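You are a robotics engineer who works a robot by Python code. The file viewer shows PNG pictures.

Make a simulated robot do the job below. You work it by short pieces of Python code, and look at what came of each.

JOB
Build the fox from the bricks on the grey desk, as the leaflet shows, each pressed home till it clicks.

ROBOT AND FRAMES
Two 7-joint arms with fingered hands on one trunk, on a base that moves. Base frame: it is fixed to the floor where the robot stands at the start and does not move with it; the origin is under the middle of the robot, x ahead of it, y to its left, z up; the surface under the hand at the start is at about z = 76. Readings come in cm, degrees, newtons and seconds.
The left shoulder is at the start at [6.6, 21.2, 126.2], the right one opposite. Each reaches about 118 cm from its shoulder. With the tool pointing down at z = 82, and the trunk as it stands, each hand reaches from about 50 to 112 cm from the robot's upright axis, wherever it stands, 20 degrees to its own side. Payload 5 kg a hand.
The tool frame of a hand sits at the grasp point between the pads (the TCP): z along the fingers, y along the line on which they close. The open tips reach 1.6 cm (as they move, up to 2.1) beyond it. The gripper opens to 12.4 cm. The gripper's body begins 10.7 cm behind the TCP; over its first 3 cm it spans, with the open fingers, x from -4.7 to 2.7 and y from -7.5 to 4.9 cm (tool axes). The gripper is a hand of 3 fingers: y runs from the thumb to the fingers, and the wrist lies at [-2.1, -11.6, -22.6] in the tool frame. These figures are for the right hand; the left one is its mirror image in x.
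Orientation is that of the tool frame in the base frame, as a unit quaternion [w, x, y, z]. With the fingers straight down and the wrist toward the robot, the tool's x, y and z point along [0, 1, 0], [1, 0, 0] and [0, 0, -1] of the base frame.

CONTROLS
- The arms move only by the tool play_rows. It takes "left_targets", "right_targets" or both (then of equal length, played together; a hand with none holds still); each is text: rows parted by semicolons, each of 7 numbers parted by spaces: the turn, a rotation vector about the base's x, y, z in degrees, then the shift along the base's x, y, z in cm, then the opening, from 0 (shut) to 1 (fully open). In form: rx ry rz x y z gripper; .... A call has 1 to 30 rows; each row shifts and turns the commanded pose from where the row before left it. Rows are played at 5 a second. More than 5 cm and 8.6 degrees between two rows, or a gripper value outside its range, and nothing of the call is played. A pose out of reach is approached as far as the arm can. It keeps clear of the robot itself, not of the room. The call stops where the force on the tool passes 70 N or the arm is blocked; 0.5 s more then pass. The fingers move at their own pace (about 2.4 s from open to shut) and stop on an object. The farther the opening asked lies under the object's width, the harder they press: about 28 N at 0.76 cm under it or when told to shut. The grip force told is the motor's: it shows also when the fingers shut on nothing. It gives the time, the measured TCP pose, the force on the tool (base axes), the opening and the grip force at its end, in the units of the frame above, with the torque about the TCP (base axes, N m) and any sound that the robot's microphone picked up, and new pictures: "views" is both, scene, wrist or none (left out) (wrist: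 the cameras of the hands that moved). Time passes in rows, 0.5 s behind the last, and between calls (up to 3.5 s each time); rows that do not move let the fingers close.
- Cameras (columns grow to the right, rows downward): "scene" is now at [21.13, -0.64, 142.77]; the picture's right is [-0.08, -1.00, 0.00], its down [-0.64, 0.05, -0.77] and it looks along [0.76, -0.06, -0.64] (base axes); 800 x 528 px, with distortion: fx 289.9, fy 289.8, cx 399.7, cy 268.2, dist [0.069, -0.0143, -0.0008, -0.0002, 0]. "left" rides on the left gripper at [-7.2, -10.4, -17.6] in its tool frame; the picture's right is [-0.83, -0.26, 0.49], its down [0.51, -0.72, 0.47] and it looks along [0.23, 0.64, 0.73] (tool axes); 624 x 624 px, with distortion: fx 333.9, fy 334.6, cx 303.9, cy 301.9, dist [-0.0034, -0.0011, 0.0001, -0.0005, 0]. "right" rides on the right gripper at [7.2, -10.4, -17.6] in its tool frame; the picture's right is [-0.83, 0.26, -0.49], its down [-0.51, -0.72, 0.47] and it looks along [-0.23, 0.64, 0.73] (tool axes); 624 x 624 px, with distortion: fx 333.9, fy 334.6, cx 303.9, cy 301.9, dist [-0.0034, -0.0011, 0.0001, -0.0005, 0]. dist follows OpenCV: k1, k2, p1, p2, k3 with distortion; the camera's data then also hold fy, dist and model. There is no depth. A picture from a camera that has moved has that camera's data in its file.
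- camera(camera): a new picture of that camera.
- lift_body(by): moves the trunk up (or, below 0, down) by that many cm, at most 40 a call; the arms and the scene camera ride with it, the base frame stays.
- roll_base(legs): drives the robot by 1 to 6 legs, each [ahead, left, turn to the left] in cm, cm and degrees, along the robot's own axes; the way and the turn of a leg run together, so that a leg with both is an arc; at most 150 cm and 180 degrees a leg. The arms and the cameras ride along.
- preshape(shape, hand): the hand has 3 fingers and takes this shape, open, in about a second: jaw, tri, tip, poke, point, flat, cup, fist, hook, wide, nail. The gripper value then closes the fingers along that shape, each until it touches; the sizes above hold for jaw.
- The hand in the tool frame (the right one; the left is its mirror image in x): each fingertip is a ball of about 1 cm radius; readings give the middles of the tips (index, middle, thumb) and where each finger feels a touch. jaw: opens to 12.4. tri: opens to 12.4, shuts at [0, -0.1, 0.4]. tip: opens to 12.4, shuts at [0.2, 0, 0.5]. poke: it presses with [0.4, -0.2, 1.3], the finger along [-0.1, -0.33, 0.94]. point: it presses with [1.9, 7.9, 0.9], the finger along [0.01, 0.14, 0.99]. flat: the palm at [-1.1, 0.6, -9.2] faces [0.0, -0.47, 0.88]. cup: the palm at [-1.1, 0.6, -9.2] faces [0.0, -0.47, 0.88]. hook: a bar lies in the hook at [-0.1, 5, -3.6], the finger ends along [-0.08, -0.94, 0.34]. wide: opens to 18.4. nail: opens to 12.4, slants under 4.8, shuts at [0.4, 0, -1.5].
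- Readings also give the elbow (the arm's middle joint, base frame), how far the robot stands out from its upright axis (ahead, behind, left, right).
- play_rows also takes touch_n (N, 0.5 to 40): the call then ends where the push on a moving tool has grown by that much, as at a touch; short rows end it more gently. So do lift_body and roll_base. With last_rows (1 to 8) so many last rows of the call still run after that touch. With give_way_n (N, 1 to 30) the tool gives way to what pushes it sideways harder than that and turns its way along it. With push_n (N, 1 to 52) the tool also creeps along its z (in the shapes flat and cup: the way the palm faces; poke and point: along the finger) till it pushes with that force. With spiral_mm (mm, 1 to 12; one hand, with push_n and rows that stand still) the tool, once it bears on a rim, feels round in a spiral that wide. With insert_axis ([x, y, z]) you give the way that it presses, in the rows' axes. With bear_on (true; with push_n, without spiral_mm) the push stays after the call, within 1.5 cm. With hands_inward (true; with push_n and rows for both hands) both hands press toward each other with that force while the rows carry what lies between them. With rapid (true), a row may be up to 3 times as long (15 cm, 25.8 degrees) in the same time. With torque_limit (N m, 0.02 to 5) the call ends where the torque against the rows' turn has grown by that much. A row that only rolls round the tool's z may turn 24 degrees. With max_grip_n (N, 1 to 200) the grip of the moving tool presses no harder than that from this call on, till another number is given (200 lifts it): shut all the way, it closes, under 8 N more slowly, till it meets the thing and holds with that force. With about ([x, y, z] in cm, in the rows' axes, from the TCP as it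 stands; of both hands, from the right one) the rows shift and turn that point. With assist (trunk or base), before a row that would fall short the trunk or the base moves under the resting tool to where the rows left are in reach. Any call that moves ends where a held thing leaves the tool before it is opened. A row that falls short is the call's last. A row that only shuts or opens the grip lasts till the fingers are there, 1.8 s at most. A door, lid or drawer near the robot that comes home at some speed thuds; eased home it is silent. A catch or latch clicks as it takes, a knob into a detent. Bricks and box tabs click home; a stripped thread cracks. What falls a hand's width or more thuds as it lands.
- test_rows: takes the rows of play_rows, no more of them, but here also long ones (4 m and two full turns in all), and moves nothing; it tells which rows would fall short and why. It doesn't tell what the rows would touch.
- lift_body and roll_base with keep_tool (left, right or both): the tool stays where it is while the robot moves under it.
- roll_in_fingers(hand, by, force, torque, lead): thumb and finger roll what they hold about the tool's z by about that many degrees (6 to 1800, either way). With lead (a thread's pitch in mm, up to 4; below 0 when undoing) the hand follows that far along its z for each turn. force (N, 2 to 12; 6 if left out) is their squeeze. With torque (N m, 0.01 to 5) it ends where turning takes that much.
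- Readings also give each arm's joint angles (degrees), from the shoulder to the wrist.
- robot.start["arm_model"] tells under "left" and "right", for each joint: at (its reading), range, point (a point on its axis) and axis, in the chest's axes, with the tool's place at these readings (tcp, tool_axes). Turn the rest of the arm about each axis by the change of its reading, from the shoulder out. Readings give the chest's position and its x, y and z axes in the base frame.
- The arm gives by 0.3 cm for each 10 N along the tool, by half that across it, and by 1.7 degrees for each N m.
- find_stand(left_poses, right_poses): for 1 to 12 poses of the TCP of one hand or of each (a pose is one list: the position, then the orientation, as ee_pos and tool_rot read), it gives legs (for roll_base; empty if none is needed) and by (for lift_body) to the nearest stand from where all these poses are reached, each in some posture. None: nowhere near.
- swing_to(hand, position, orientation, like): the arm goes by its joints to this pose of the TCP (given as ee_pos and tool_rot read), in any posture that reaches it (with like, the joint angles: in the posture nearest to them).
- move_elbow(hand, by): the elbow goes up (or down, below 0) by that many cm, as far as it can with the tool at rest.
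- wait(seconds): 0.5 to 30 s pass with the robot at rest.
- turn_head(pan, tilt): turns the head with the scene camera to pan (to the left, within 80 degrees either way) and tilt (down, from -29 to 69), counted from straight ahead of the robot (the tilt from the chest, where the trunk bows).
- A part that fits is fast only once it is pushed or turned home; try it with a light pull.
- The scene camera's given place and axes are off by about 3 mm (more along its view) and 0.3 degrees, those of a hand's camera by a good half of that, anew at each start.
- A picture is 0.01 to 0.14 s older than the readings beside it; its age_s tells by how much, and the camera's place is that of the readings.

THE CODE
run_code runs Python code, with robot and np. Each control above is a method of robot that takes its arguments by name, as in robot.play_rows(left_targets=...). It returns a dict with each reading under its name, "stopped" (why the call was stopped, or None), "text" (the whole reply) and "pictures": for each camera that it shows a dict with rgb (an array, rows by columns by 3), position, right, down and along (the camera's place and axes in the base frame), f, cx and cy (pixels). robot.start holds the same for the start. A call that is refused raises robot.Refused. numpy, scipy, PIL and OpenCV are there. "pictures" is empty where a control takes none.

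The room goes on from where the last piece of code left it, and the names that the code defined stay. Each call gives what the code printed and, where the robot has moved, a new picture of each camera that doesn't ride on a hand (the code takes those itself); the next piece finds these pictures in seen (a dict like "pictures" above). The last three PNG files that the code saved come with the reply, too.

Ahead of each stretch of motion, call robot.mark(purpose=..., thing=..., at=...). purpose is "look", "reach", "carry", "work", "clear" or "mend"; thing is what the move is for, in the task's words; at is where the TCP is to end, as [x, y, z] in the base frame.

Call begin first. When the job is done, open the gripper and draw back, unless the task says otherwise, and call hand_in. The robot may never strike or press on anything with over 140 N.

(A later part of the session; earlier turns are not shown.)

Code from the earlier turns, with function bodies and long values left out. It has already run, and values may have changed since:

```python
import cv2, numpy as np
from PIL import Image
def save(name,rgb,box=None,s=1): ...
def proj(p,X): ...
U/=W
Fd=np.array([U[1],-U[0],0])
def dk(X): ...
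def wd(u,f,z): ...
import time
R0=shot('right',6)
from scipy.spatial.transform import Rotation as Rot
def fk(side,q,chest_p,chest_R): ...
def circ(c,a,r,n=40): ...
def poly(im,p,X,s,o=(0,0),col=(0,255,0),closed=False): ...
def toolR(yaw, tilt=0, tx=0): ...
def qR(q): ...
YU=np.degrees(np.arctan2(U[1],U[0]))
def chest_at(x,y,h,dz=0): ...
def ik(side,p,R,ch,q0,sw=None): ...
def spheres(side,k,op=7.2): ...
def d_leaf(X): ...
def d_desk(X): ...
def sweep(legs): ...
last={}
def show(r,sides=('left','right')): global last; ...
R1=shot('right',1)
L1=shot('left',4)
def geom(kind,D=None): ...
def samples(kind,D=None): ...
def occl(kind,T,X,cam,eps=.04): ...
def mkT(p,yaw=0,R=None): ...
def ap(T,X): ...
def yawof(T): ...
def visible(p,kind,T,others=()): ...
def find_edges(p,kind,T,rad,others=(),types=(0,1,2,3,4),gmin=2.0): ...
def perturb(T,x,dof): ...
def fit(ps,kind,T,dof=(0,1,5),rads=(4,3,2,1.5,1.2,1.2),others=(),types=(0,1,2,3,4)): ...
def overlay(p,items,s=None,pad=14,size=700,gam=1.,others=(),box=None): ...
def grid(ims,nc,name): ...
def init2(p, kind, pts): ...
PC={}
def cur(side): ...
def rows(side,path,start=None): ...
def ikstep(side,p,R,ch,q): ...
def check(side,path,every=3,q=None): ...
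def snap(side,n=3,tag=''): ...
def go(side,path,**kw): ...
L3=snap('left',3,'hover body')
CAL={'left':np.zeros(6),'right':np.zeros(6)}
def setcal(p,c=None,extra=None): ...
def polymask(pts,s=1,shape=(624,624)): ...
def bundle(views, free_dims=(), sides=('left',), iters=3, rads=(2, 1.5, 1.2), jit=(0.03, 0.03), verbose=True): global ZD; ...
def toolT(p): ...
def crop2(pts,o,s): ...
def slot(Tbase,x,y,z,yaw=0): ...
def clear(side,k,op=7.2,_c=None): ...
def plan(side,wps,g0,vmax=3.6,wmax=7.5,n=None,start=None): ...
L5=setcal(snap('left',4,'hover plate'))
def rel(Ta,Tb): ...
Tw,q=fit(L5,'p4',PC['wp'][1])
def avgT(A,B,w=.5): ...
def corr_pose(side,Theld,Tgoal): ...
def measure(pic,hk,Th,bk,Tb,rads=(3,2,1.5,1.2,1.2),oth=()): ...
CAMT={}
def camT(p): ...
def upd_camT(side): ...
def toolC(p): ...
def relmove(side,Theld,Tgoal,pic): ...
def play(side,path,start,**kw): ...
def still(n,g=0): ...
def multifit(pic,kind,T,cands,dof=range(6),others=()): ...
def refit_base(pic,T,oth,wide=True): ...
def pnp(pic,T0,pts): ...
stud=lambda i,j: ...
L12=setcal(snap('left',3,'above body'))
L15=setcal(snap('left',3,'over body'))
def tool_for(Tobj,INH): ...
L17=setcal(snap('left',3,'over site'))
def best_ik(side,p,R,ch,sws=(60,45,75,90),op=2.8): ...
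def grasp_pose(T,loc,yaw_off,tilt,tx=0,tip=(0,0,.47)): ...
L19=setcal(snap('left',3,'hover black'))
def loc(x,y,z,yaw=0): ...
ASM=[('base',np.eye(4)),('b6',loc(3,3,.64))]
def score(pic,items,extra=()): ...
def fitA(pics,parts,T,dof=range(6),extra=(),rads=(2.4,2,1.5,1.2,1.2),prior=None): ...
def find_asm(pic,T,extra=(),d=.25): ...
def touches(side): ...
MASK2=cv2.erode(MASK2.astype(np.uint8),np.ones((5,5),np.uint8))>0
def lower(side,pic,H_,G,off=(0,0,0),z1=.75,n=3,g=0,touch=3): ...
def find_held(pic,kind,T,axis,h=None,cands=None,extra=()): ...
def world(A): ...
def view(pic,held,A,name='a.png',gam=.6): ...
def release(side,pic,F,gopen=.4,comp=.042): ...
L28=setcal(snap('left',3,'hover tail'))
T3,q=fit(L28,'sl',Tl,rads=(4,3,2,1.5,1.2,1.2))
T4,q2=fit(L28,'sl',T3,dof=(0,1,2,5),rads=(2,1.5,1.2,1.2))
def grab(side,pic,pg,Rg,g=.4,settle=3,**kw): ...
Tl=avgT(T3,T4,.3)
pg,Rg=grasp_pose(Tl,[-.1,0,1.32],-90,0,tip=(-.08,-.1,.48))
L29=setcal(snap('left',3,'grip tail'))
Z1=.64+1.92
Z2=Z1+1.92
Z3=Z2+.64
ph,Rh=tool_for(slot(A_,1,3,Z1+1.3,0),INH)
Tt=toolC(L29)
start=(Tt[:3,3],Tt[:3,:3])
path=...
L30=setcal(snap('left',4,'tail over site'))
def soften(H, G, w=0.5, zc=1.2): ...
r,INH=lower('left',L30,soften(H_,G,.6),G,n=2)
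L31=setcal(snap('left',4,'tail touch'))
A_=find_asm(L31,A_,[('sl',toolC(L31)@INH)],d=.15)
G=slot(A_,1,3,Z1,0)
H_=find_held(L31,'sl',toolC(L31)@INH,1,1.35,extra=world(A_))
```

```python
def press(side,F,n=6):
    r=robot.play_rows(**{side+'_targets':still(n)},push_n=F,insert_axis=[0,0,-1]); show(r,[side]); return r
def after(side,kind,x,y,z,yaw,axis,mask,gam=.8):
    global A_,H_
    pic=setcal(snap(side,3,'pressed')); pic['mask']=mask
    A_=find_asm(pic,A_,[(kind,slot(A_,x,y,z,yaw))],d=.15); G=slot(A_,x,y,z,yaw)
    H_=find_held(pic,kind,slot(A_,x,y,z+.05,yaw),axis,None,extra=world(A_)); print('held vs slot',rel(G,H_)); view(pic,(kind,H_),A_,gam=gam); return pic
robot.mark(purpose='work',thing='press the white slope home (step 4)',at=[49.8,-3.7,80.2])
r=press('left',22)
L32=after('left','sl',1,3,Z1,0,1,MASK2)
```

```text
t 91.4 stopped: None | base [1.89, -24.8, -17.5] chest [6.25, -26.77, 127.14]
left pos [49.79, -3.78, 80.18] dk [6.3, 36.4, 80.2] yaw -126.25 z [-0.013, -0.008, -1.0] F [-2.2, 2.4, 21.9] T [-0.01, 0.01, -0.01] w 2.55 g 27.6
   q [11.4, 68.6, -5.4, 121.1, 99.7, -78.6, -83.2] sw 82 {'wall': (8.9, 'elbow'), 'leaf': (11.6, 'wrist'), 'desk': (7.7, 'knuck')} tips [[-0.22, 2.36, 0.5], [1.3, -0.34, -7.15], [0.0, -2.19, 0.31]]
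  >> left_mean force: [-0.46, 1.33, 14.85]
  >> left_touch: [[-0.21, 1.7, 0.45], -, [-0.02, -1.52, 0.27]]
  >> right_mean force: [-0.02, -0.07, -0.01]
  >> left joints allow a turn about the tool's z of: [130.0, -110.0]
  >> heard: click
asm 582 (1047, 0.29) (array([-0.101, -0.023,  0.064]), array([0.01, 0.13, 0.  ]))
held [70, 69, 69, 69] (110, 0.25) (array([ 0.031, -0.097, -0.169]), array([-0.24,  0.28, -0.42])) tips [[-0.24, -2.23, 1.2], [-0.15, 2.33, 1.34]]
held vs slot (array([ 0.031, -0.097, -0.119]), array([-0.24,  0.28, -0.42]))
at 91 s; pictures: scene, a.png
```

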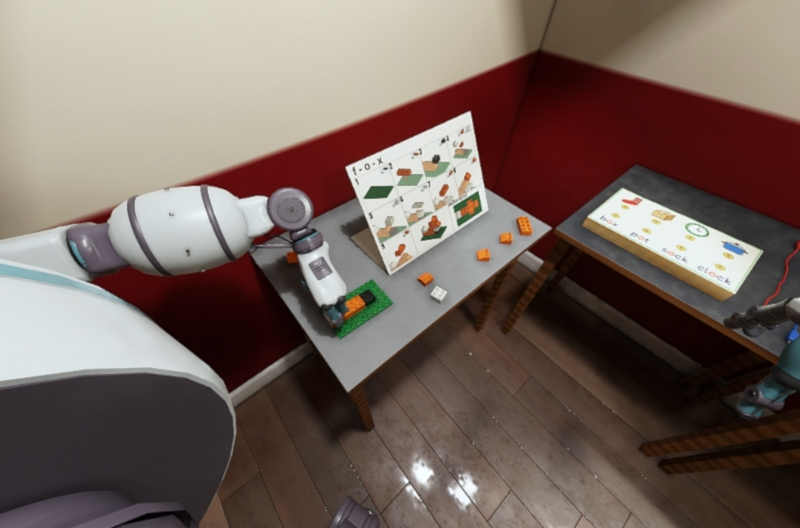

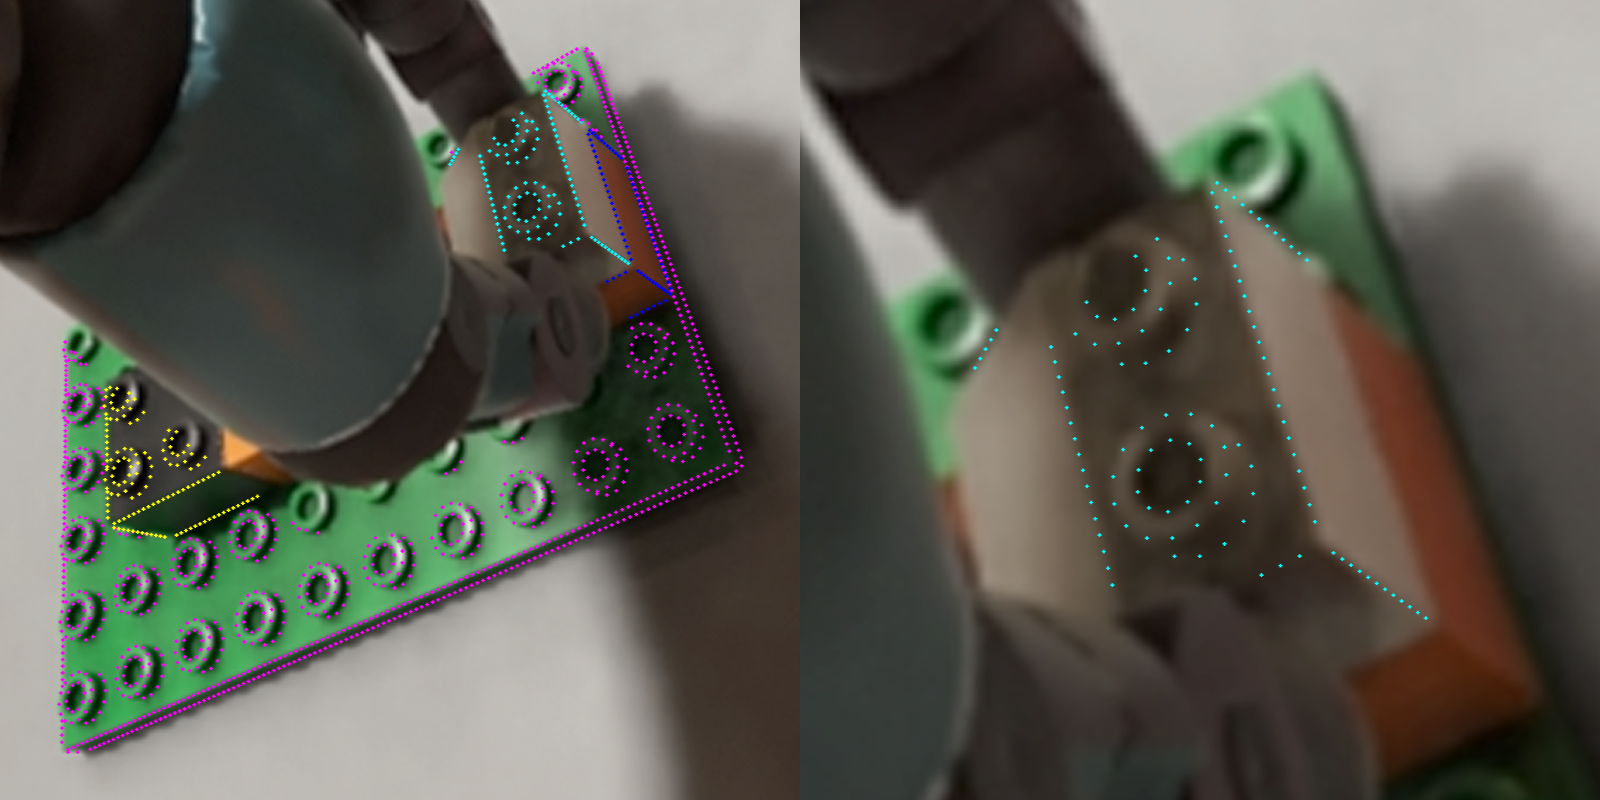

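```python
ASM.append(('sl',loc(1,3,Z1,0)))
Tw0=mkT([*Tw[:2,3],76.04],yawof(Tw))
for pic in (L12,L15):
    T,q=fit(pic,'p4',Tw0,rads=(3,2,1.5,1.2)); print(dk(T[:3,3]),yawof(T),q)
print(dk(Tw0[:3,3]),yawof(Tw0))
b0=np.array([1.76,-25.09,0])
for du,df,dh in[(0,0,0),(4,-6,0),(4,-10,0),(8,-8,0),(6,-8,-10)]:
    b=b0+U*du+Fd*df; ch=chest_at(b[0],b[1],-17.5+dh); print('shift',du,df,dh,dk(b))
    for n,yo,t in[('ends',0,26),('ends',0,32),('ends',0,40),('narrow',90,-28),('narrow',90,-36)]:
        R=toolR(yawof(Tw0)+yo,t); out=[]
        for dz in(0,3):
            q=[47,43,-6,84,48,-64,-21]
            for sw in(40,55,70):
                q,e=ik('left',Tw0[:3,3]+[0,0,1.5+dz],R,ch,q,sw); c=clear('left',fk('left',q,*ch),4.6 if yo==0 else 3)
                out.append(f"{sw}:{'X' if e>.3 else ''}{c['wall'][0]}{c['wall'][1][0]}/{c['leaf'][0]}{c['leaf'][1][0]}")
            out.append('|')
        print('  ',n,t,' '.join(out))
```

```text
[[56.5  8.9 76. ]] -74.53644269424021 (353, 0.48)
[[56.3  8.9 76. ]] -74.98213058046883 (368, 0.47)
[[56.2  8.9 76. ]] -74.95982689241386
shift 0 0 0 [[-20.7  81.6   0. ]]
   ends 26 40:2.6w/-3.2f 55:2.6w/-2.7f 70:2.6w/-2.2f | 40:2.6w/-3.8f 55:2.6w/-2.8f 70:2.6w/-1.5f |
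   ends 32 40:4.3w/-3.0f 55:4.3w/-2.3f 70:4.3w/-2.1f | 40:4.3w/-3.6f 55:4.3w/-2.8f 70:4.3w/-1.8f |
   ends 40 40:6.3w/-2.5f 55:6.3w/-2.0f 70:6.3w/-1.8f | 40:6.3w/-3.4f 55:6.3w/-2.8f 70:6.3w/-2.6f |
   narrow -28 40:1.8h/-1.8f 55:1.8h/-1.2f 70:1.8h/-1.1f | 40:1.8h/-2.6f 55:1.8h/-2.1f 70:1.8h/-1.7f |
   narrow -36 40:1.1h/0.1f 55:1.1h/0.7f 70:1.1h/0.9f | 40:1.1h/-0.7f 55:1.1h/-0.1f 70:1.1h/0.1f |
shift 4 -6 0 [[-16.7  75.6   0. ]]
   ends 26 40:2.6w/-0.0f 55:2.6w/0.7f 70:2.6w/1.4f | 40:2.6w/-0.8f 55:2.6w/0.4f 70:2.6w/1.7f |
   ends 32 40:4.3w/-0.1f 55:4.3w/0.8f 70:4.3w/1.2f | 40:4.3w/-0.8f 55:4.3w/0.1f 70:4.1f/0.9f |
   ends 40 40:6.3w/-0.4f 55:6.3w/0.3f 70:5.4e/0.6f | 40:6.3w/-1.3f 55:6.3w/-0.5f 70:4.7e/-0.1f |
   narrow -28 40:1.8h/0.4f 55:1.8h/1.1f 70:1.8h/1.4f | 40:1.8h/-0.4f 55:1.8h/0.3f 70:1.8h/0.8f |
   narrow -36 40:1.1h/2.3f 55:1.1h/3.1f 70:1.1h/3.3f | 40:1.1h/1.5f 55:1.1h/2.2f 70:1.1h/2.6f |
shift 4 -10 0 [[-16.7  71.6   0. ]]
   ends 26 40:2.6w/1.4f 55:2.6w/1.7k 70:1.6e/1.7k | 40:2.6w/0.7f 55:2.6w/2.0f 70:0.9e/2.6k |
   ends 32 40:4.3w/1.3f 55:4.3w/1.4k 70:1.6e/1.4k | 40:4.3w/0.5f 55:4.1f/1.3f 70:0.8e/2.2f |
   ends 40 40:6.3w/0.7f 55:5.9f/1.0k 70:1.7e/1.0k | 40:6.3w/-0.1f 55:5.1e/0.6f 70:0.9e/1.1f |
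   narrow -28 40:1.8h/1.6f 55:1.8h/2.3f 70:1.6e/2.6f | 40:1.8h/0.7f 55:1.8h/1.4f 70:0.8e/2.0c |
   narrow -36 40:1.1h/3.4f 55:1.1h/4.2f 70:1.1h/4.5f | 40:1.1h/2.6f 55:1.1h/3.4f 70:0.8e/3.7c |
shift 8 -8 0 [[-12.7  73.6   0. ]]
   ends 26 40:2.6w/1.1f 55:2.6w/1.7k 70:2.2f/1.7k | 40:2.6w/0.4f 55:2.6w/1.5f 70:1.8e/2.6k |
   ends 32 40:4.3w/0.9f 55:4.3w/1.4k 70:2.6e/1.4k | 40:4.3w/0.2f 55:4.3w/1.0f 70:1.9e/1.9f |
   ends 40 40:6.3w/0.3f 55:6.3w/1.0k 70:2.9e/1.0k | 40:6.3w/-0.5f 55:6.1f/0.3f 70:2.2e/0.8f |
   narrow -28 40:1.8h/1.2f 55:1.8h/2.0f 70:1.8h/2.3f | 40:1.8h/0.3f 55:1.8h/1.1f 70:1.8h/1.7f |
   narrow -36 40:1.1h/3.0f 55:1.1h/3.9f 70:1.1h/4.2f | 40:1.1h/2.2f 55:1.1h/3.0f 70:1.1h/3.4f |
shift 6 -8 -10 [[-14.7  73.6   0. ]]
   ends 26 40:2.6w/1.1f 55:2.6w/1.7k 70:2.2f/1.7k | 40:2.6w/0.4f 55:2.6w/1.6f 70:1.7e/2.6k |
   ends 32 40:4.3w/0.9f 55:4.3w/1.4k 70:2.6e/1.4k | 40:4.3w/0.2f 55:4.3w/1.0f 70:1.9e/1.9f |
   ends 40 40:6.3w/0.3f 55:6.3w/1.0k 70:3.0e/1.0k | 40:6.3w/-0.5f 55:6.2f/0.3f 70:2.2e/0.8f |
   narrow -28 40:1.8h/1.2f 55:1.8h/2.0f 70:1.8h/2.3f | 40:1.8h/0.3f 55:1.8h/1.1f 70:1.8h/1.7f |
   narrow -36 40:1.1h/3.0f 55:1.1h/3.8f 70:1.1h/4.2f | 40:1.1h/2.1f 55:1.1h/3.0f 70:1.1h/3.4f |
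at 91 s; pictures: none, as the robot has not moved
```

```python
ch=(last['chest position'],last['chest axes'])
Tw0=mkT(wd(56.3,8.9,76.04),-74.9)
PT=np.array([-1.9,7.9,.9])
for yo,t,tx in[(0,0,-12),(0,0,-5),(-5,0,-12),(0,-4,-12),(0,0,-20),(-5,0,-20)]:
    R=toolR(YU+yo,t,tx); out=[]
    for dz in(0,3):
        q=[47,43,-6,84,48,-64,-21]; p=Tw0[:3,3]+[0,0,.8+dz]-R@PT
        for sw in(30,45,60,75):
            q,e=ik('left',p,R,ch,q,sw); k=fk('left',q,*ch); c=clear('left',k,4)
            out.append(f"{sw}:{'X' if e>.3 else ''}{c['wall'][0]}{c['wall'][1][0]}/{c['leaf'][0]}{c['leaf'][1][0]}/{c['desk'][0]}{c['desk'][1][0]}")
        out.append('|')
    print(yo,t,tx,dk(k['pts'][5])[0],' '.join(out))
phi=yawof(A_); print('phi',phi)
for n,p,R in[('sC',ap(PC['sC'][1],[0,0,1.7]),toolR(12.3,0)),('sl4',slot(A_,5,3,4.3)[:3,3],toolR(phi+90,0)),('w2pick',ap(PC['w2'][1],[0,0,1.7]),toolR(68.8,0)),('w2',slot(A_,7,3,4.3)[:3,3],toolR(phi+90,0)),('b4pick',ap(PC['b4'][1],[0,0,1.7]),toolR(12.2,0)),('b4',slot(A_,6,3,7)[:3,3],toolR(phi+90,0)),('ear0',slot(A_,6,2,9)[:3,3],toolR(phi,0)),('ear15',slot(A_,6,2,9)[:3,3],toolR(phi,15))]:
    out=[]
    for sw in(60,75,90):
        q,e=ik('right',p,R,ch,[100,10,-100,110,-135,60,-120],sw); out.append(f"{sw}:{'X' if e>.2 else ''}{q.round(0).astype(int).tolist()}")
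    print(n,' '.join(out))
```

```text
0 0 -12 [32.4  4.9 98.7] 30:-0.1w/3.2f/4.4t 45:-0.1w/4.2f/4.4t 60:-0.1w/4.4c/4.4t 75:-0.1w/4.4c/4.4t | 30:-0.1w/2.5f/7.4t 45:-0.1w/3.5f/7.4t 60:-0.1w/4.2f/7.4t 75:-0.1w/4.7f/7.4t |
0 0 -5 [ 34.8   4.9 101.5] 30:-0.1w/1.2f/5.0k 45:-0.1w/2.1f/5.0k 60:-0.1w/2.7f/5.0k 75:-0.1w/3.2f/5.0k | 30:-0.1w/0.4f/8.0k 45:-0.1w/1.6f/8.0k 60:-0.1w/2.6f/8.0k 75:-0.1w/3.5f/8.0k |
-5 0 -12 [32.8  2.8 98.7] 30:-2.2w/3.9f/4.4t 45:-2.2w/4.8f/4.4t 60:-2.2w/5.3f/4.4t 75:-2.2w/5.5f/4.4t | 30:-2.2w/3.2f/7.4t 45:-2.2w/4.1f/7.4t 60:-2.2w/4.9f/7.4t 75:-2.2w/5.4f/7.4t |
0 -4 -12 [32.4  3.6 98.4] 30:-1.4w/3.9f/4.2t 45:-1.4w/4.8f/4.2t 60:-1.4w/5.3f/4.2t 75:-1.4w/5.5c/4.2t | 30:-1.4w/3.1f/7.2t 45:-1.4w/4.1f/7.2t 60:-1.4w/4.8f/7.2t 75:-1.4w/5.3f/7.2t |
0 0 -20 [30.   4.9 95.2] 30:-0.1w/3.5c/2.3t 45:-0.1w/3.5c/2.3t 60:-0.1w/3.5c/2.3t 75:-0.1w/3.5c/2.3t | 30:-0.1w/4.4c/5.3t 45:-0.1w/4.4c/5.3t 60:-0.1w/4.4c/5.3t 75:-0.1w/4.4c/5.3t |
-5 0 -20 [30.4  2.6 95.2] 30:-2.4w/5.5c/2.3t 45:-2.4w/5.5c/2.3t 60:-2.4w/5.5c/2.3t 75:-2.4w/5.5c/2.3t | 30:-2.4w/5.4f/5.3t 45:-2.4w/6.4c/5.3t 60:-2.4w/6.4c/5.3t 75:-2.4w/6.4c/5.3t |
phi -37.55999256374406
sC 60:[78, 17, -69, 85, -146, 62, -146] 75:[88, 19, -84, 85, -140, 56, -136] 90:[98, 19, -98, 85, -135, 49, -126]
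sl4 60:[78, 6, -86, 107, -142, 67, -152] 75:[90, 6, -97, 107, -139, 59, -141] 90:[101, 3, -107, 107, -137, 50, -130]
w2pick 60:X[96, 23, -100, 104, -120, 41, -172] 75:X[101, 22, -106, 103, -116, 36, -172] 90:X[107, 20, -113, 102, -112, 30, -172]
w2 60:[78, 7, -84, 105, -140, 65, -156] 75:[90, 7, -95, 105, -137, 57, -145] 90:[101, 5, -106, 105, -135, 48, -134]
b4pick 60:[88, 8, -66, 48, -128, 49, -172] 75:[93, 9, -79, 48, -118, 44, -168] 90:[99, 10, -94, 48, -107, 38, -165]
b4 60:[79, 6, -83, 107, -140, 68, -153] 75:[91, 6, -94, 107, -136, 60, -143] 90:[103, 5, -105, 107, -134, 51, -132]
ear0 60:X[90, -9, -96, 102, -144, 115, -56] 75:[93, -11, -98, 102, -141, 115, -53] 90:[104, -13, -106, 102, -129, 107, -44]
ear15 60:[80, -4, -92, 110, -164, 113, -57] 75:[91, -5, -100, 110, -151, 109, -45] 90:[103, -8, -108, 110, -140, 101, -34]
at 91 s; pictures: none, as the robot has not moved
```

```python
A_=mkT([*A_[:2,3],76.03],yawof(A_))
robot.mark(purpose='clear',thing='white slope (tail)',at=wd(14,11,86).round(1).tolist())
start,pre,s1=release('left',L32,22)
pathL=plan('left',[(s1[0]+[0,0,3.2],s1[1],.4),(wd(9,25,86.5),toolR(-92,4),.4),(wd(15,12,86),toolR(-48,6,-8),.4)],.4,start=s1)
q=check('left',pathL,3)
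r=play('left',pre+pathL,start)
robot.mark(purpose='reach',thing='orange slope (step 4)',at=ap(PC['sC'][1],[0,0,1.8]).round(1).tolist())
r=robot.preshape(shape='tip',hand='right'); show(r,['right'])
Tc=mkT([*PC['sC'][1][:2,3],76.04],yawof(PC['sC'][1]))
pg,Rg=grasp_pose(Tc,[-.1,0,1.32],-90,0,tip=(.08,-.1,.48))
path=plan('right',[(pg+[0,0,8]+Fd*9,toolR(6,0),.5),(pg+[0,0,2.6],Rg,.4)],1.0,vmax=4.2)
q=check('right',path,3)
r=go('right',path)
R2=setcal(snap('right',4,'hover sC')); upd_camT('right')
L33=setcal(snap('left',3,'wait'))
save('r.png',R2['rgb'],None,2); save('l.png',L33['rgb'],None,1.5)
```

```text
0 [6.0, 36.4, 81.4] err 0.0 sw 83 [10.0, 70.0, -4.0, 122.0, 101.0, -78.0, -83.0] {'wall': (8.6, 'elbow'), 'leaf': (12.0, 'wrist'), 'desk': (9.0, 'knuck')}
   3 [6.9, 32.9, 85.5] err 0.0 sw 84 [-5.0, 71.0, 16.0, 124.0, 103.0, -72.0, -74.0] {'wall': (8.9, 'elbow'), 'leaf': (15.0, 'wrist'), 'desk': (13.0, 'knuck')}
   6 [9.2, 24.4, 86.5] err 0.0 sw 78 [-9.0, 66.0, 27.0, 118.0, 99.0, -69.0, -64.0] {'wall': (9.6, 'wrist'), 'leaf': (10.9, 'knuck'), 'desk': (13.9, 'knuck')}
   9 [11.8, 18.0, 86.4] err 0.0 sw 75 [-9.0, 62.0, 30.0, 114.0, 93.0, -61.0, -52.0] {'wall': (5.7, 'wrist'), 'leaf': (8.6, 'knuck'), 'desk': (14.1, 'knuck')}
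   12 [14.7, 12.4, 86.1] err 0.0 sw 73 [-6.0, 61.0, 29.0, 111.0, 83.0, -52.0, -35.0] {'wall': (3.9, 'wrist'), 'leaf': (9.4, 'knuck'), 'desk': (14.0, 'knuck')}
   13 [15.0, 12.0, 86.0] err 0.0 sw 73 [-6.0, 61.0, 29.0, 110.0, 82.0, -51.0, -34.0] {'wall': (3.8, 'wrist'), 'leaf': (9.6, 'knuck'), 'desk': (14.0, 'knuck')}
  worst {'wall': (3.8, 'wrist', 13), 'leaf': (8.6, 'knuck', 9), 'desk': (9.0, 'knuck', 0)} rows 14
t 96.3 stopped: None | base [1.89, -24.81, -17.5] chest [6.41, -26.68, 126.83]
left pos [71.15, 11.02, 86.01] dk [15.2, 12.0, 86.0] yaw -49.06 z [0.174, -0.037, -0.984] F [-0.1, -0.1, 0.1] T [0.0, -0.01, -0.02] w 4.97 g 0.0
   q [-4.2, 59.3, 28.7, 110.5, 81.8, -52.8, -34.2] sw 71 {'wall': (3.6, 'wrist'), 'leaf': (9.6, 'knuck'), 'desk': (13.9, 'knuck')} tips [[0.01, 3.49, 0.48], [1.33, -0.54, -5.65], [-0.05, -3.64, 0.42]]
  >> left joints allow a turn about the tool's z of: [170.0, -300.0]
t 97.2 stopped: None | base [1.89, -24.81, -17.5] chest [6.4, -26.67, 126.83]
right pos [49.19, -71.37, 98.08] dk [44.8, 92.0, 98.1] yaw -17.73 z [-0.001, 0.002, -1.0] F [-0.6, -0.8, 0.3] T [-0.01, 0.04, -0.01] w 11.63 g 0.0
   q [55.1, 65.7, -29.7, 134.0, -133.2, 83.3, -128.3] sw 70 {'wall': (86.7, 'cam'), 'leaf': (60.0, 'knuck'), 'desk': (44.1, 'knuck')} tips [[-0.06, 7.11, 0.35], [-1.37, -0.28, -5.1], [-0.02, -7.23, 0.15]]
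   0 [45.1, 90.8, 97.9] err 0.0 sw 69 [57.0, 64.0, -31.0, 133.0, -134.0, 84.0, -129.0] {'wall': (85.8, 'cam'), 'leaf': (58.9, 'knuck'), 'desk': (43.2, 'knuck')}
   3 [47.7, 79.6, 95.3] err 0.0 sw 59 [65.0, 48.0, -40.0, 125.0, -140.0, 88.0, -135.0] {'wall': (75.2, 'knuck'), 'leaf': (47.3, 'knuck'), 'desk': (32.6, 'knuck')}
   6 [49.7, 68.1, 91.3] err 0.0 sw 55 [69.0, 36.0, -47.0, 115.0, -145.0, 84.0, -141.0] {'wall': (63.3, 'knuck'), 'leaf': (35.0, 'knuck'), 'desk': (22.1, 'knuck')}
   9 [50.5, 56.9, 86.5] err 0.0 sw 51 [72.0, 25.0, -53.0, 102.0, -148.0, 78.0, -146.0] {'wall': (51.9, 'knuck'), 'leaf': (22.7, 'knuck'), 'desk': (14.0, 'knuck')}
   12 [50.5, 47.3, 81.0] err 0.0 sw 50 [73.0, 15.0, -58.0, 89.0, -149.0, 70.0, -152.0] {'wall': (42.2, 'knuck'), 'leaf': (11.5, 'knuck'), 'desk': (8.5, 'knuck')}
   13 [50.5, 46.5, 80.4] err 0.0 sw 50 [73.0, 14.0, -58.0, 87.0, -149.0, 69.0, -153.0] {'wall': (41.4, 'knuck'), 'leaf': (10.6, 'knuck'), 'desk': (7.9, 'knuck')}
  worst {'wall': (41.4, 'knuck', 13), 'leaf': (10.6, 'knuck', 13), 'desk': (7.9, 'knuck', 13)} rows 14
t 101.0 stopped: None | base [1.89, -24.81, -17.6] chest [6.25, -26.77, 127.12]
right pos [80.24, -37.51, 80.53] dk [50.6, 46.4, 80.5] yaw 12.34 z [0.0, -0.003, -1.0] F [0.2, 0.4, -0.3] T [0.02, -0.01, 0.0] w 4.97 g 0.1
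   q [78.9, 17.0, -67.1, 86.7, -144.8, 65.3, -146.7] sw 59 {'wall': (41.3, 'knuck'), 'leaf': (10.5, 'knuck'), 'desk': (8.0, 'knuck')} tips [[0.12, 3.25, 0.49], [-1.32, -0.37, -5.74], [0.02, -3.61, 0.31]]
  >> right joints allow a turn about the tool's z of: [160.0, -20.0]
   aim err [0.12 0.02 0.09] [-0.16 -0.02  0.09]
at 101 s; pictures: scene, r.png, l.png
```

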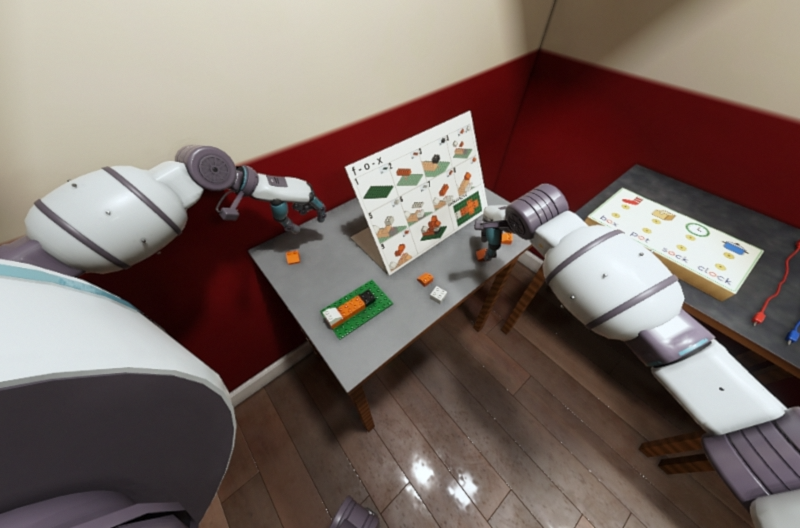

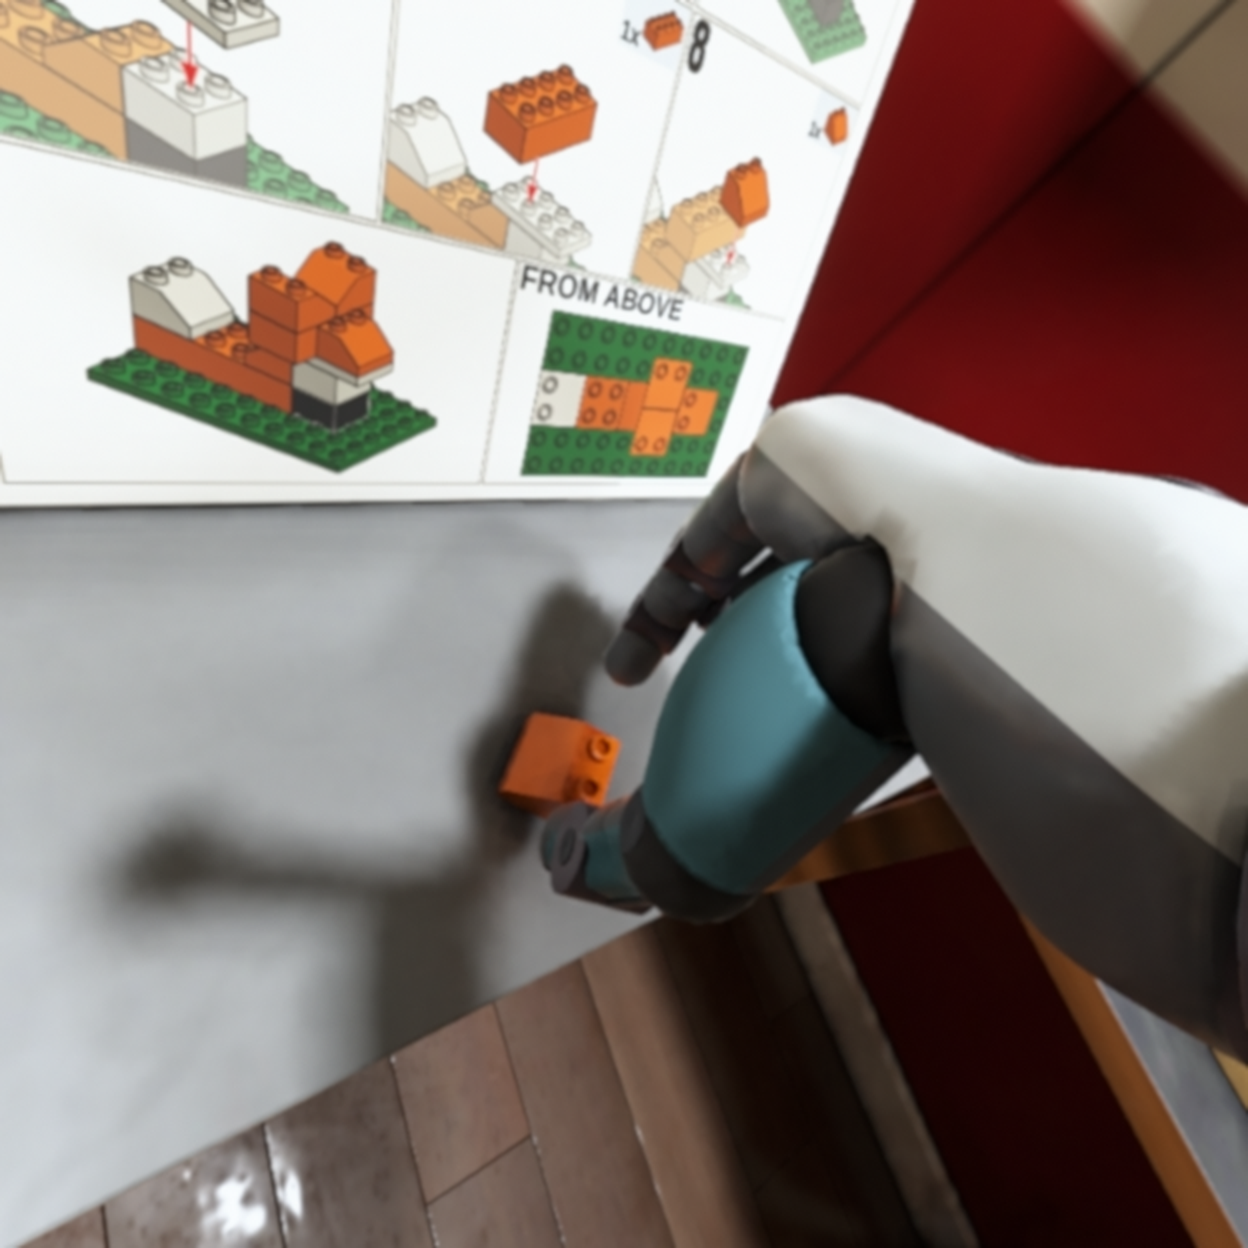

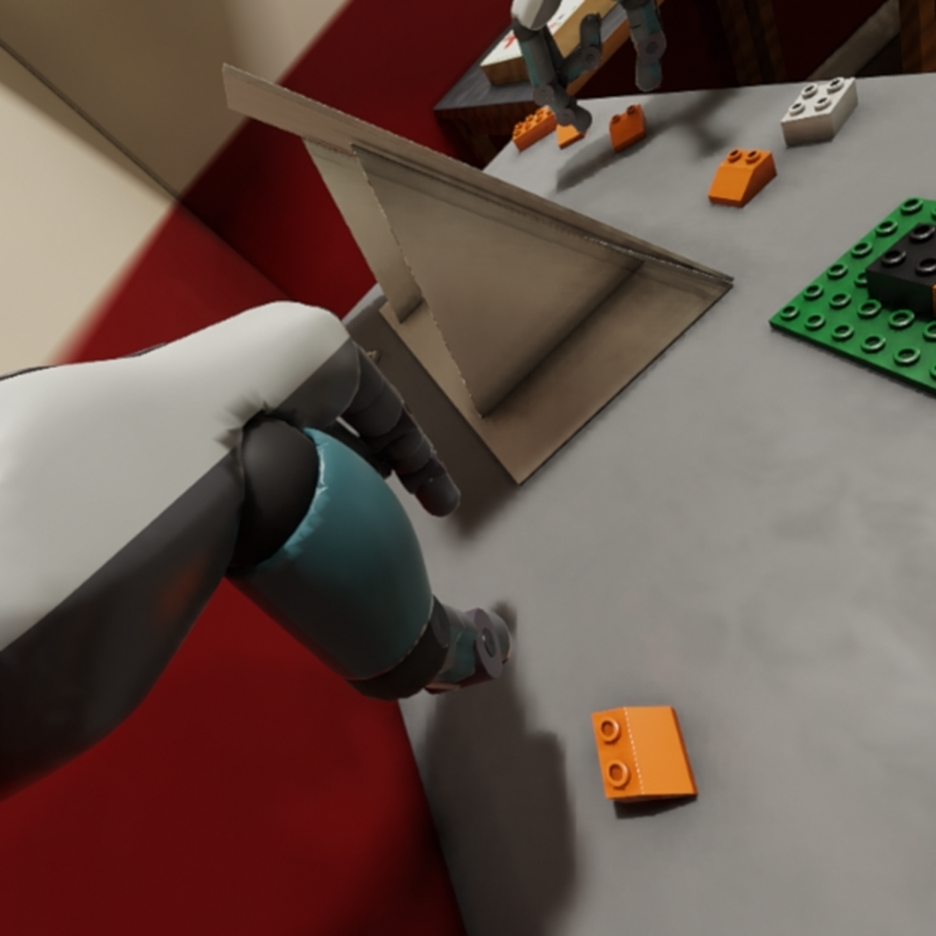

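```python
RP=[(1248,505),(1020,460),(840,392),(780,410),(745,455),(740,570),(670,690),(640,790),(620,850),(665,915),(760,905),(920,760),(1060,960),(1248,1070)]
R2['mask']=polymask([RP,[(640,795),(570,800),(540,850),(560,895),(660,915)],[(750,450),(680,530),(603,660),(630,688),(720,610)]],2)
R2['mask']=cv2.erode(R2['mask'].astype(np.uint8),np.ones((3,3),np.uint8))>0
views=[(L1,['body','black','sB','sA','w2','tail','sC','sD','b4'],False),(L3,['body','black','sA','w2','tail','sC'],False),(L17,['sA','w2','tail','sC','sB'],False),(L33,['sA','w2','sB','sC'],False),(L28,['tail'],False),(L19,['black'],False),(L15,['black','wp'],False),(L5,['wp'],False),(R0,['sA','w2','tail','sC'],True),(R1,['sD','b4'],False),(R2,['sC'],False)]
for v in views: v[0].pop('extra',None)
t0=time.time(); bundle(views,sides=('left','right'),rads=(2,1.3),jit=(.06,.06)); print(time.time()-t0)
grid([overlay(R2,[PC['sC']],size=600,pad=20,gam=.7),overlay(R1,[PC['b4'],PC['sD']],size=600,pad=10,gam=.7)],2,'a.png')
```

```text
cal {'left': [0.02, 0.087, -0.0, 0.045, -0.142, 0.187], 'right': [-0.01, -0.008, -0.112, 0.083, 0.164, 0.203]} ZD 75.869 sd [0.09 0.08 0.11 0.06 0.06 0.06 0.1  0.11 0.13 0.13 0.11 0.11 0.12]
{'H': 1.87, 'HP': 0.62, 'gap': 0.015, 'rs': 0.455, 'rh': 0.26, 'hs': 0.4, 'lip': 0.62, 'flat': 0.0}
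[[-0.02  0.02  0.   -0.02  0.01  0.05]
 [-0.01  0.04 -0.04  0.01  0.01  0.04]
 [-0.04 -0.05  0.02 -0.05 -0.    0.01]
 [ 0.02 -0.   -0.05  0.05 -0.01 -0.08]
 [-0.   -0.03 -0.   -0.01  0.01 -0.  ]
 [ 0.04  0.    0.05 -0.   -0.03  0.  ]
 [-0.    0.02 -0.01  0.02  0.03  0.  ]
 [ 0.02 -0.02  0.03 -0.01 -0.02 -0.01]
 [-0.25 -0.08 -0.01 -0.    0.01 -0.17]
 [-0.03  0.02 -0.02  0.01  0.03  0.03]
 [ 0.04  0.    0.03 -0.   -0.02  0.  ]]
b4 [ 95.37 -48.65  75.87] [69.4 46.8 75.9] -167.41
black [79.08 10.95 75.87] [21.7  7.5 75.9] -64.36
body [64.65 -0.77 75.87] [16.7 25.4 75.9] -78.23
sA [ 67.59 -22.74  75.87] [31.7 41.7 75.9] 54.22
sB [65.37 15.27 75.87] [ 8.  11.9 75.9] -150.56
sC [ 80.05 -37.37  75.87] [50.4 46.4 75.9] 102.59
sD [ 88.6  -43.46  75.87] [60.9 46.5 75.9] 94.67
tail [ 57.75 -23.27  75.87] [24.  47.8 75.9] 28.24
w2 [ 63.2  -27.16  75.87] [30.7 47.8 75.9] -111.13
wp [106.75 -10.15  75.87] [56.5  8.8 75.9] -74.9
33.28949165344238
at 101 s; pictures: a.png
```

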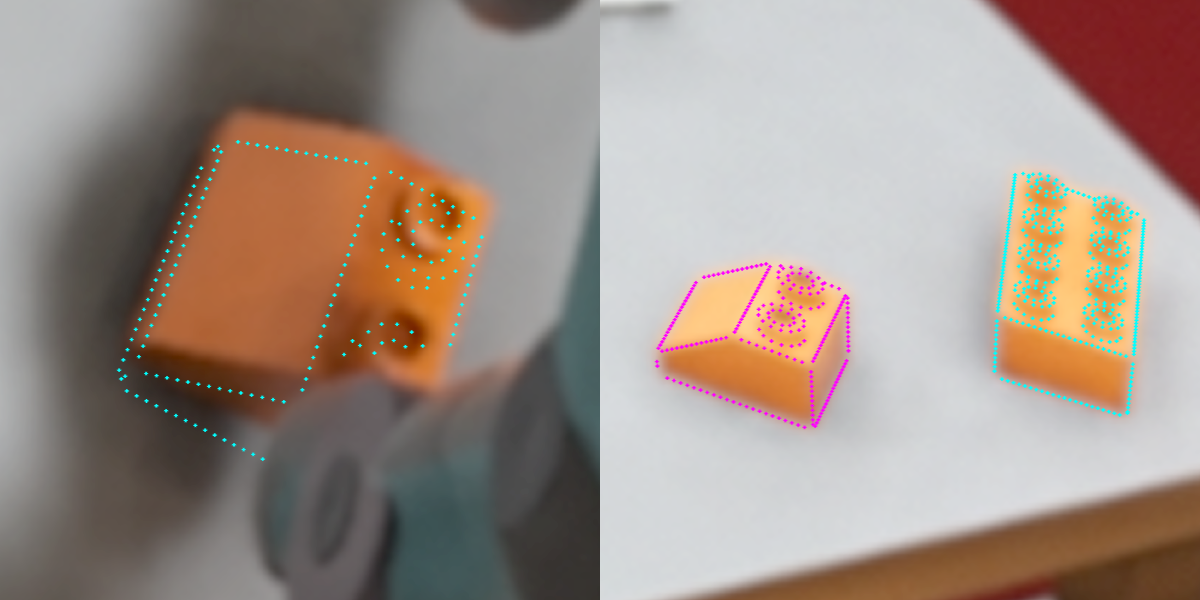

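```python
Tc=PC['sC'][1]
B=multifit(R2,'sl',Tc,[np.array([dx,dy,0,0,0,0]) for dx in(0,-.25,.25) for dy in(0,-.25,-.5,.25)],dof=(0,1,5))
for sc,T,q in B[:3]: print(round(sc,1),rel(Tc,T),q)
T3=B[0][1]; T4,q=fit(R2,'sl',T3,dof=(0,1,2,5),rads=(2,1.5,1.2)); print(rel(Tc,T4),q)
for pic in (L33,L17,L3,L1,R0):
    B=multifit(pic,'sl',Tc,[np.array([dx,dy,0,0,0,0]) for dx in(0,-.3,.3) for dy in(0,-.3,.3)],dof=(0,1,5)); print(pic.get('tag'),round(B[0][0]),rel(Tc,B[0][1]))
im=overlay(R2,[('sl',T3)],size=800,pad=60,gam=.6)
grid([im],1,'a.png')
print(proj(R2,ap(toolC(R2),R2['tips'])), proj(L28,ap(toolC(L28),L28['tips'])))
im=cv2.resize(R2['rgb'],None,fx=4,fy=4,interpolation=cv2.INTER_CUBIC); im=(255*(im/255.)**.6).astype(np.uint8)
for t in ap(toolC(R2),R2['tips'][[0,2]]): poly(im,R2,circ(t,t-R2['position'],.95),4)
setcal(L28); im2=cv2.resize(L28['rgb'],None,fx=4,fy=4,interpolation=cv2.INTER_CUBIC); im2=(255*(im2/255.)**.6).astype(np.uint8)
for t in ap(toolC(L28),L28['tips'][[0,2]]): poly(im2,L28,circ(t,t-L28['position'],.95),4)
Image.fromarray(np.hstack([im[1150:1900,950:1550],im2[1150:1900,950:1550]])).save('b.png')
```

```text
70.9 (array([-0.005, -0.377,  0.   ]), array([0.  , 0.  , 0.15])) (144, 0.51)
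70.3 (array([-0.001, -0.374,  0.   ]), array([0.  , 0.  , 0.06])) (143, 0.53)
70.2 (array([-0.008, -0.377,  0.   ]), array([0. , 0. , 0.2])) (144, 0.5)
(array([ 0.17 , -0.173,  0.393]), array([ 0.  ,  0.  , -0.56])) (143, 0.46)
wait 87 (array([ 0.003, -0.035,  0.   ]), array([0.  , 0.  , 0.92]))
over site 128 (array([-0.001,  0.017,  0.   ]), array([ 0.  ,  0.  , -0.24]))
hover body 119 (array([0.017, 0.019, 0.   ]), array([0.  , 0.  , 0.51]))
None 141 (array([-0.008, -0.019,  0.   ]), array([ 0.  ,  0.  , -0.59]))
None 118 (array([-0.003,  0.001,  0.   ]), array([0.  , 0.  , 0.22]))
[[312.31671348 333.67531195]
 [379.53151354 354.10858077]
 [285.68587121 426.6253447 ]] [[291.58653203 332.37412342]
 [227.42932369 350.83349388]
 [319.78047077 427.21392581]]
at 101 s; pictures: a.png, b.png
```

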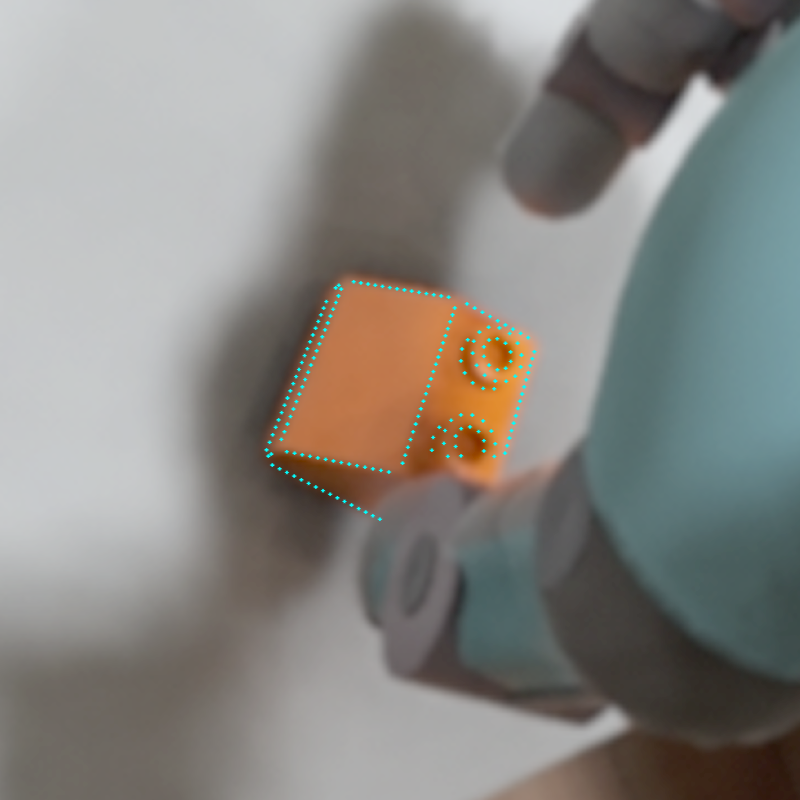

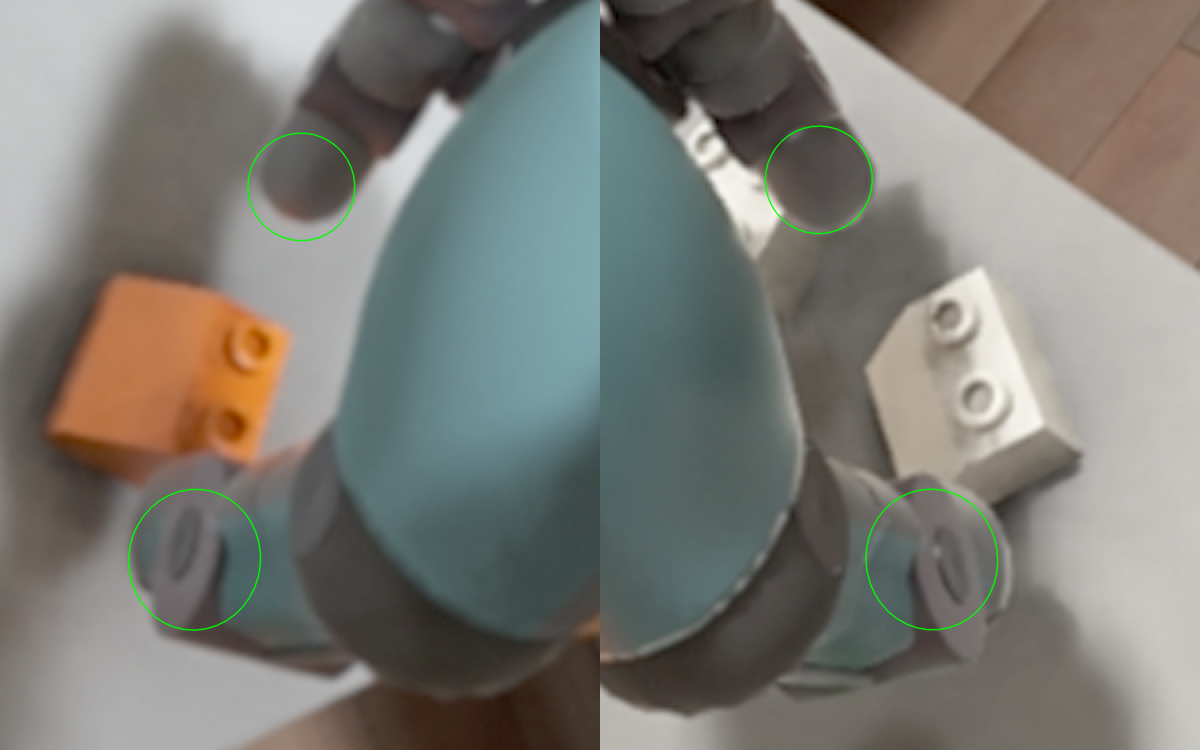

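```python
CAL['right']=np.array([-.14,.25,0,0,0,.1])
for v in views: v[0].pop('extra',None); setcal(v[0])
bundle(views,sides=('left','right'),rads=(2,1.3),jit=(.06,.06))
for v in views: setcal(v[0])
im=cv2.resize(R2['rgb'],None,fx=4,fy=4,interpolation=cv2.INTER_CUBIC); im=(255*(im/255.)**.6).astype(np.uint8)
for t in ap(toolC(R2),R2['tips'][[0,2]]): poly(im,R2,circ(t,t-R2['position'],.95),4)
im2=cv2.resize(L28['rgb'],None,fx=4,fy=4,interpolation=cv2.INTER_CUBIC); im2=(255*(im2/255.)**.6).astype(np.uint8)
for t in ap(toolC(L28),L28['tips'][[0,2]]): poly(im2,L28,circ(t,t-L28['position'],.95),4)
Image.fromarray(np.hstack([im[1150:1900,950:1550],im2[1150:1900,950:1550]])).save('b.png')
T3,q=fit(R2,'sl',PC['sC'][1],rads=(2,1.5,1.2)); T4,q=fit(R2,'sl',T3,dof=(0,1,2,5),rads=(2,1.5,1.2)); print(rel(PC['sC'][1],T3),rel(PC['sC'][1],T4))
grid([overlay(R2,[('sl',T3)],size=600,pad=20,gam=.7)],1,'a.png')
print(CAMT['right'].round(3),CAMT['left'].round(3))
```

```text
cal {'left': [-0.029, 0.089, -0.011, 0.054, -0.124, 0.2], 'right': [-0.066, 0.16, -0.277, 0.051, 0.137, 0.076]} ZD 75.919 sd [0.09 0.08 0.11 0.06 0.06 0.06 0.1  0.11 0.13 0.13 0.11 0.11 0.12]
{'H': 1.87, 'HP': 0.62, 'gap': 0.015, 'rs': 0.455, 'rh': 0.26, 'hs': 0.4, 'lip': 0.62, 'flat': 0.0}
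[[-0.01  0.01  0.   -0.03  0.    0.05]
 [-0.02  0.05 -0.04  0.02  0.01  0.04]
 [-0.03 -0.05  0.02 -0.05 -0.    0.01]
 [ 0.02 -0.   -0.04  0.05 -0.01 -0.08]
 [ 0.   -0.03 -0.   -0.01  0.   -0.  ]
 [ 0.04  0.01  0.04  0.   -0.02  0.01]
 [-0.01  0.02 -0.01  0.02  0.03  0.  ]
 [ 0.02 -0.02  0.03 -0.01 -0.02 -0.  ]
 [-0.02 -0.09  0.   -0.    0.   -0.06]
 [-0.01  0.02  0.    0.01  0.    0.02]
 [-0.01 -0.01 -0.   -0.    0.01 -0.  ]]
b4 [ 95.41 -48.6   75.92] [69.4 46.7 75.9] -167.44
black [79.1  10.97 75.92] [21.7  7.5 75.9] -64.33
body [64.68 -0.74 75.92] [16.7 25.4 75.9] -78.21
sA [ 67.62 -22.7   75.92] [31.7 41.6 75.9] 54.22
sB [65.39 15.3  75.92] [ 8.  11.9 75.9] -150.51
sC [ 80.1  -37.33  75.92] [50.4 46.4 75.9] 102.52
sD [ 88.63 -43.4   75.92] [60.8 46.4 75.9] 94.7
tail [ 57.78 -23.24  75.92] [24.  47.7 75.9] 28.26
w2 [ 63.24 -27.12  75.92] [30.7 47.7 75.9] -111.13
wp [106.76 -10.1   75.92] [56.4  8.7 75.9] -74.88
(array([ 0.014, -0.015,  0.   ]), array([ 0.  ,  0.  , -0.08])) (array([0.164, 0.163, 0.344]), array([ 0.  ,  0.  , -0.62]))
[[ -0.831  -0.506  -0.232   7.209]
 [  0.261  -0.723   0.64  -10.408]
 [ -0.492   0.471   0.732 -17.592]
 [  0.      0.      0.      1.   ]] [[ -0.83    0.507   0.231  -7.201]
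 [ -0.263  -0.722   0.64  -10.43 ]
 [  0.491   0.471   0.733 -17.598]
 [  0.      0.      0.      1.   ]]
at 101 s; pictures: b.png, a.png
```

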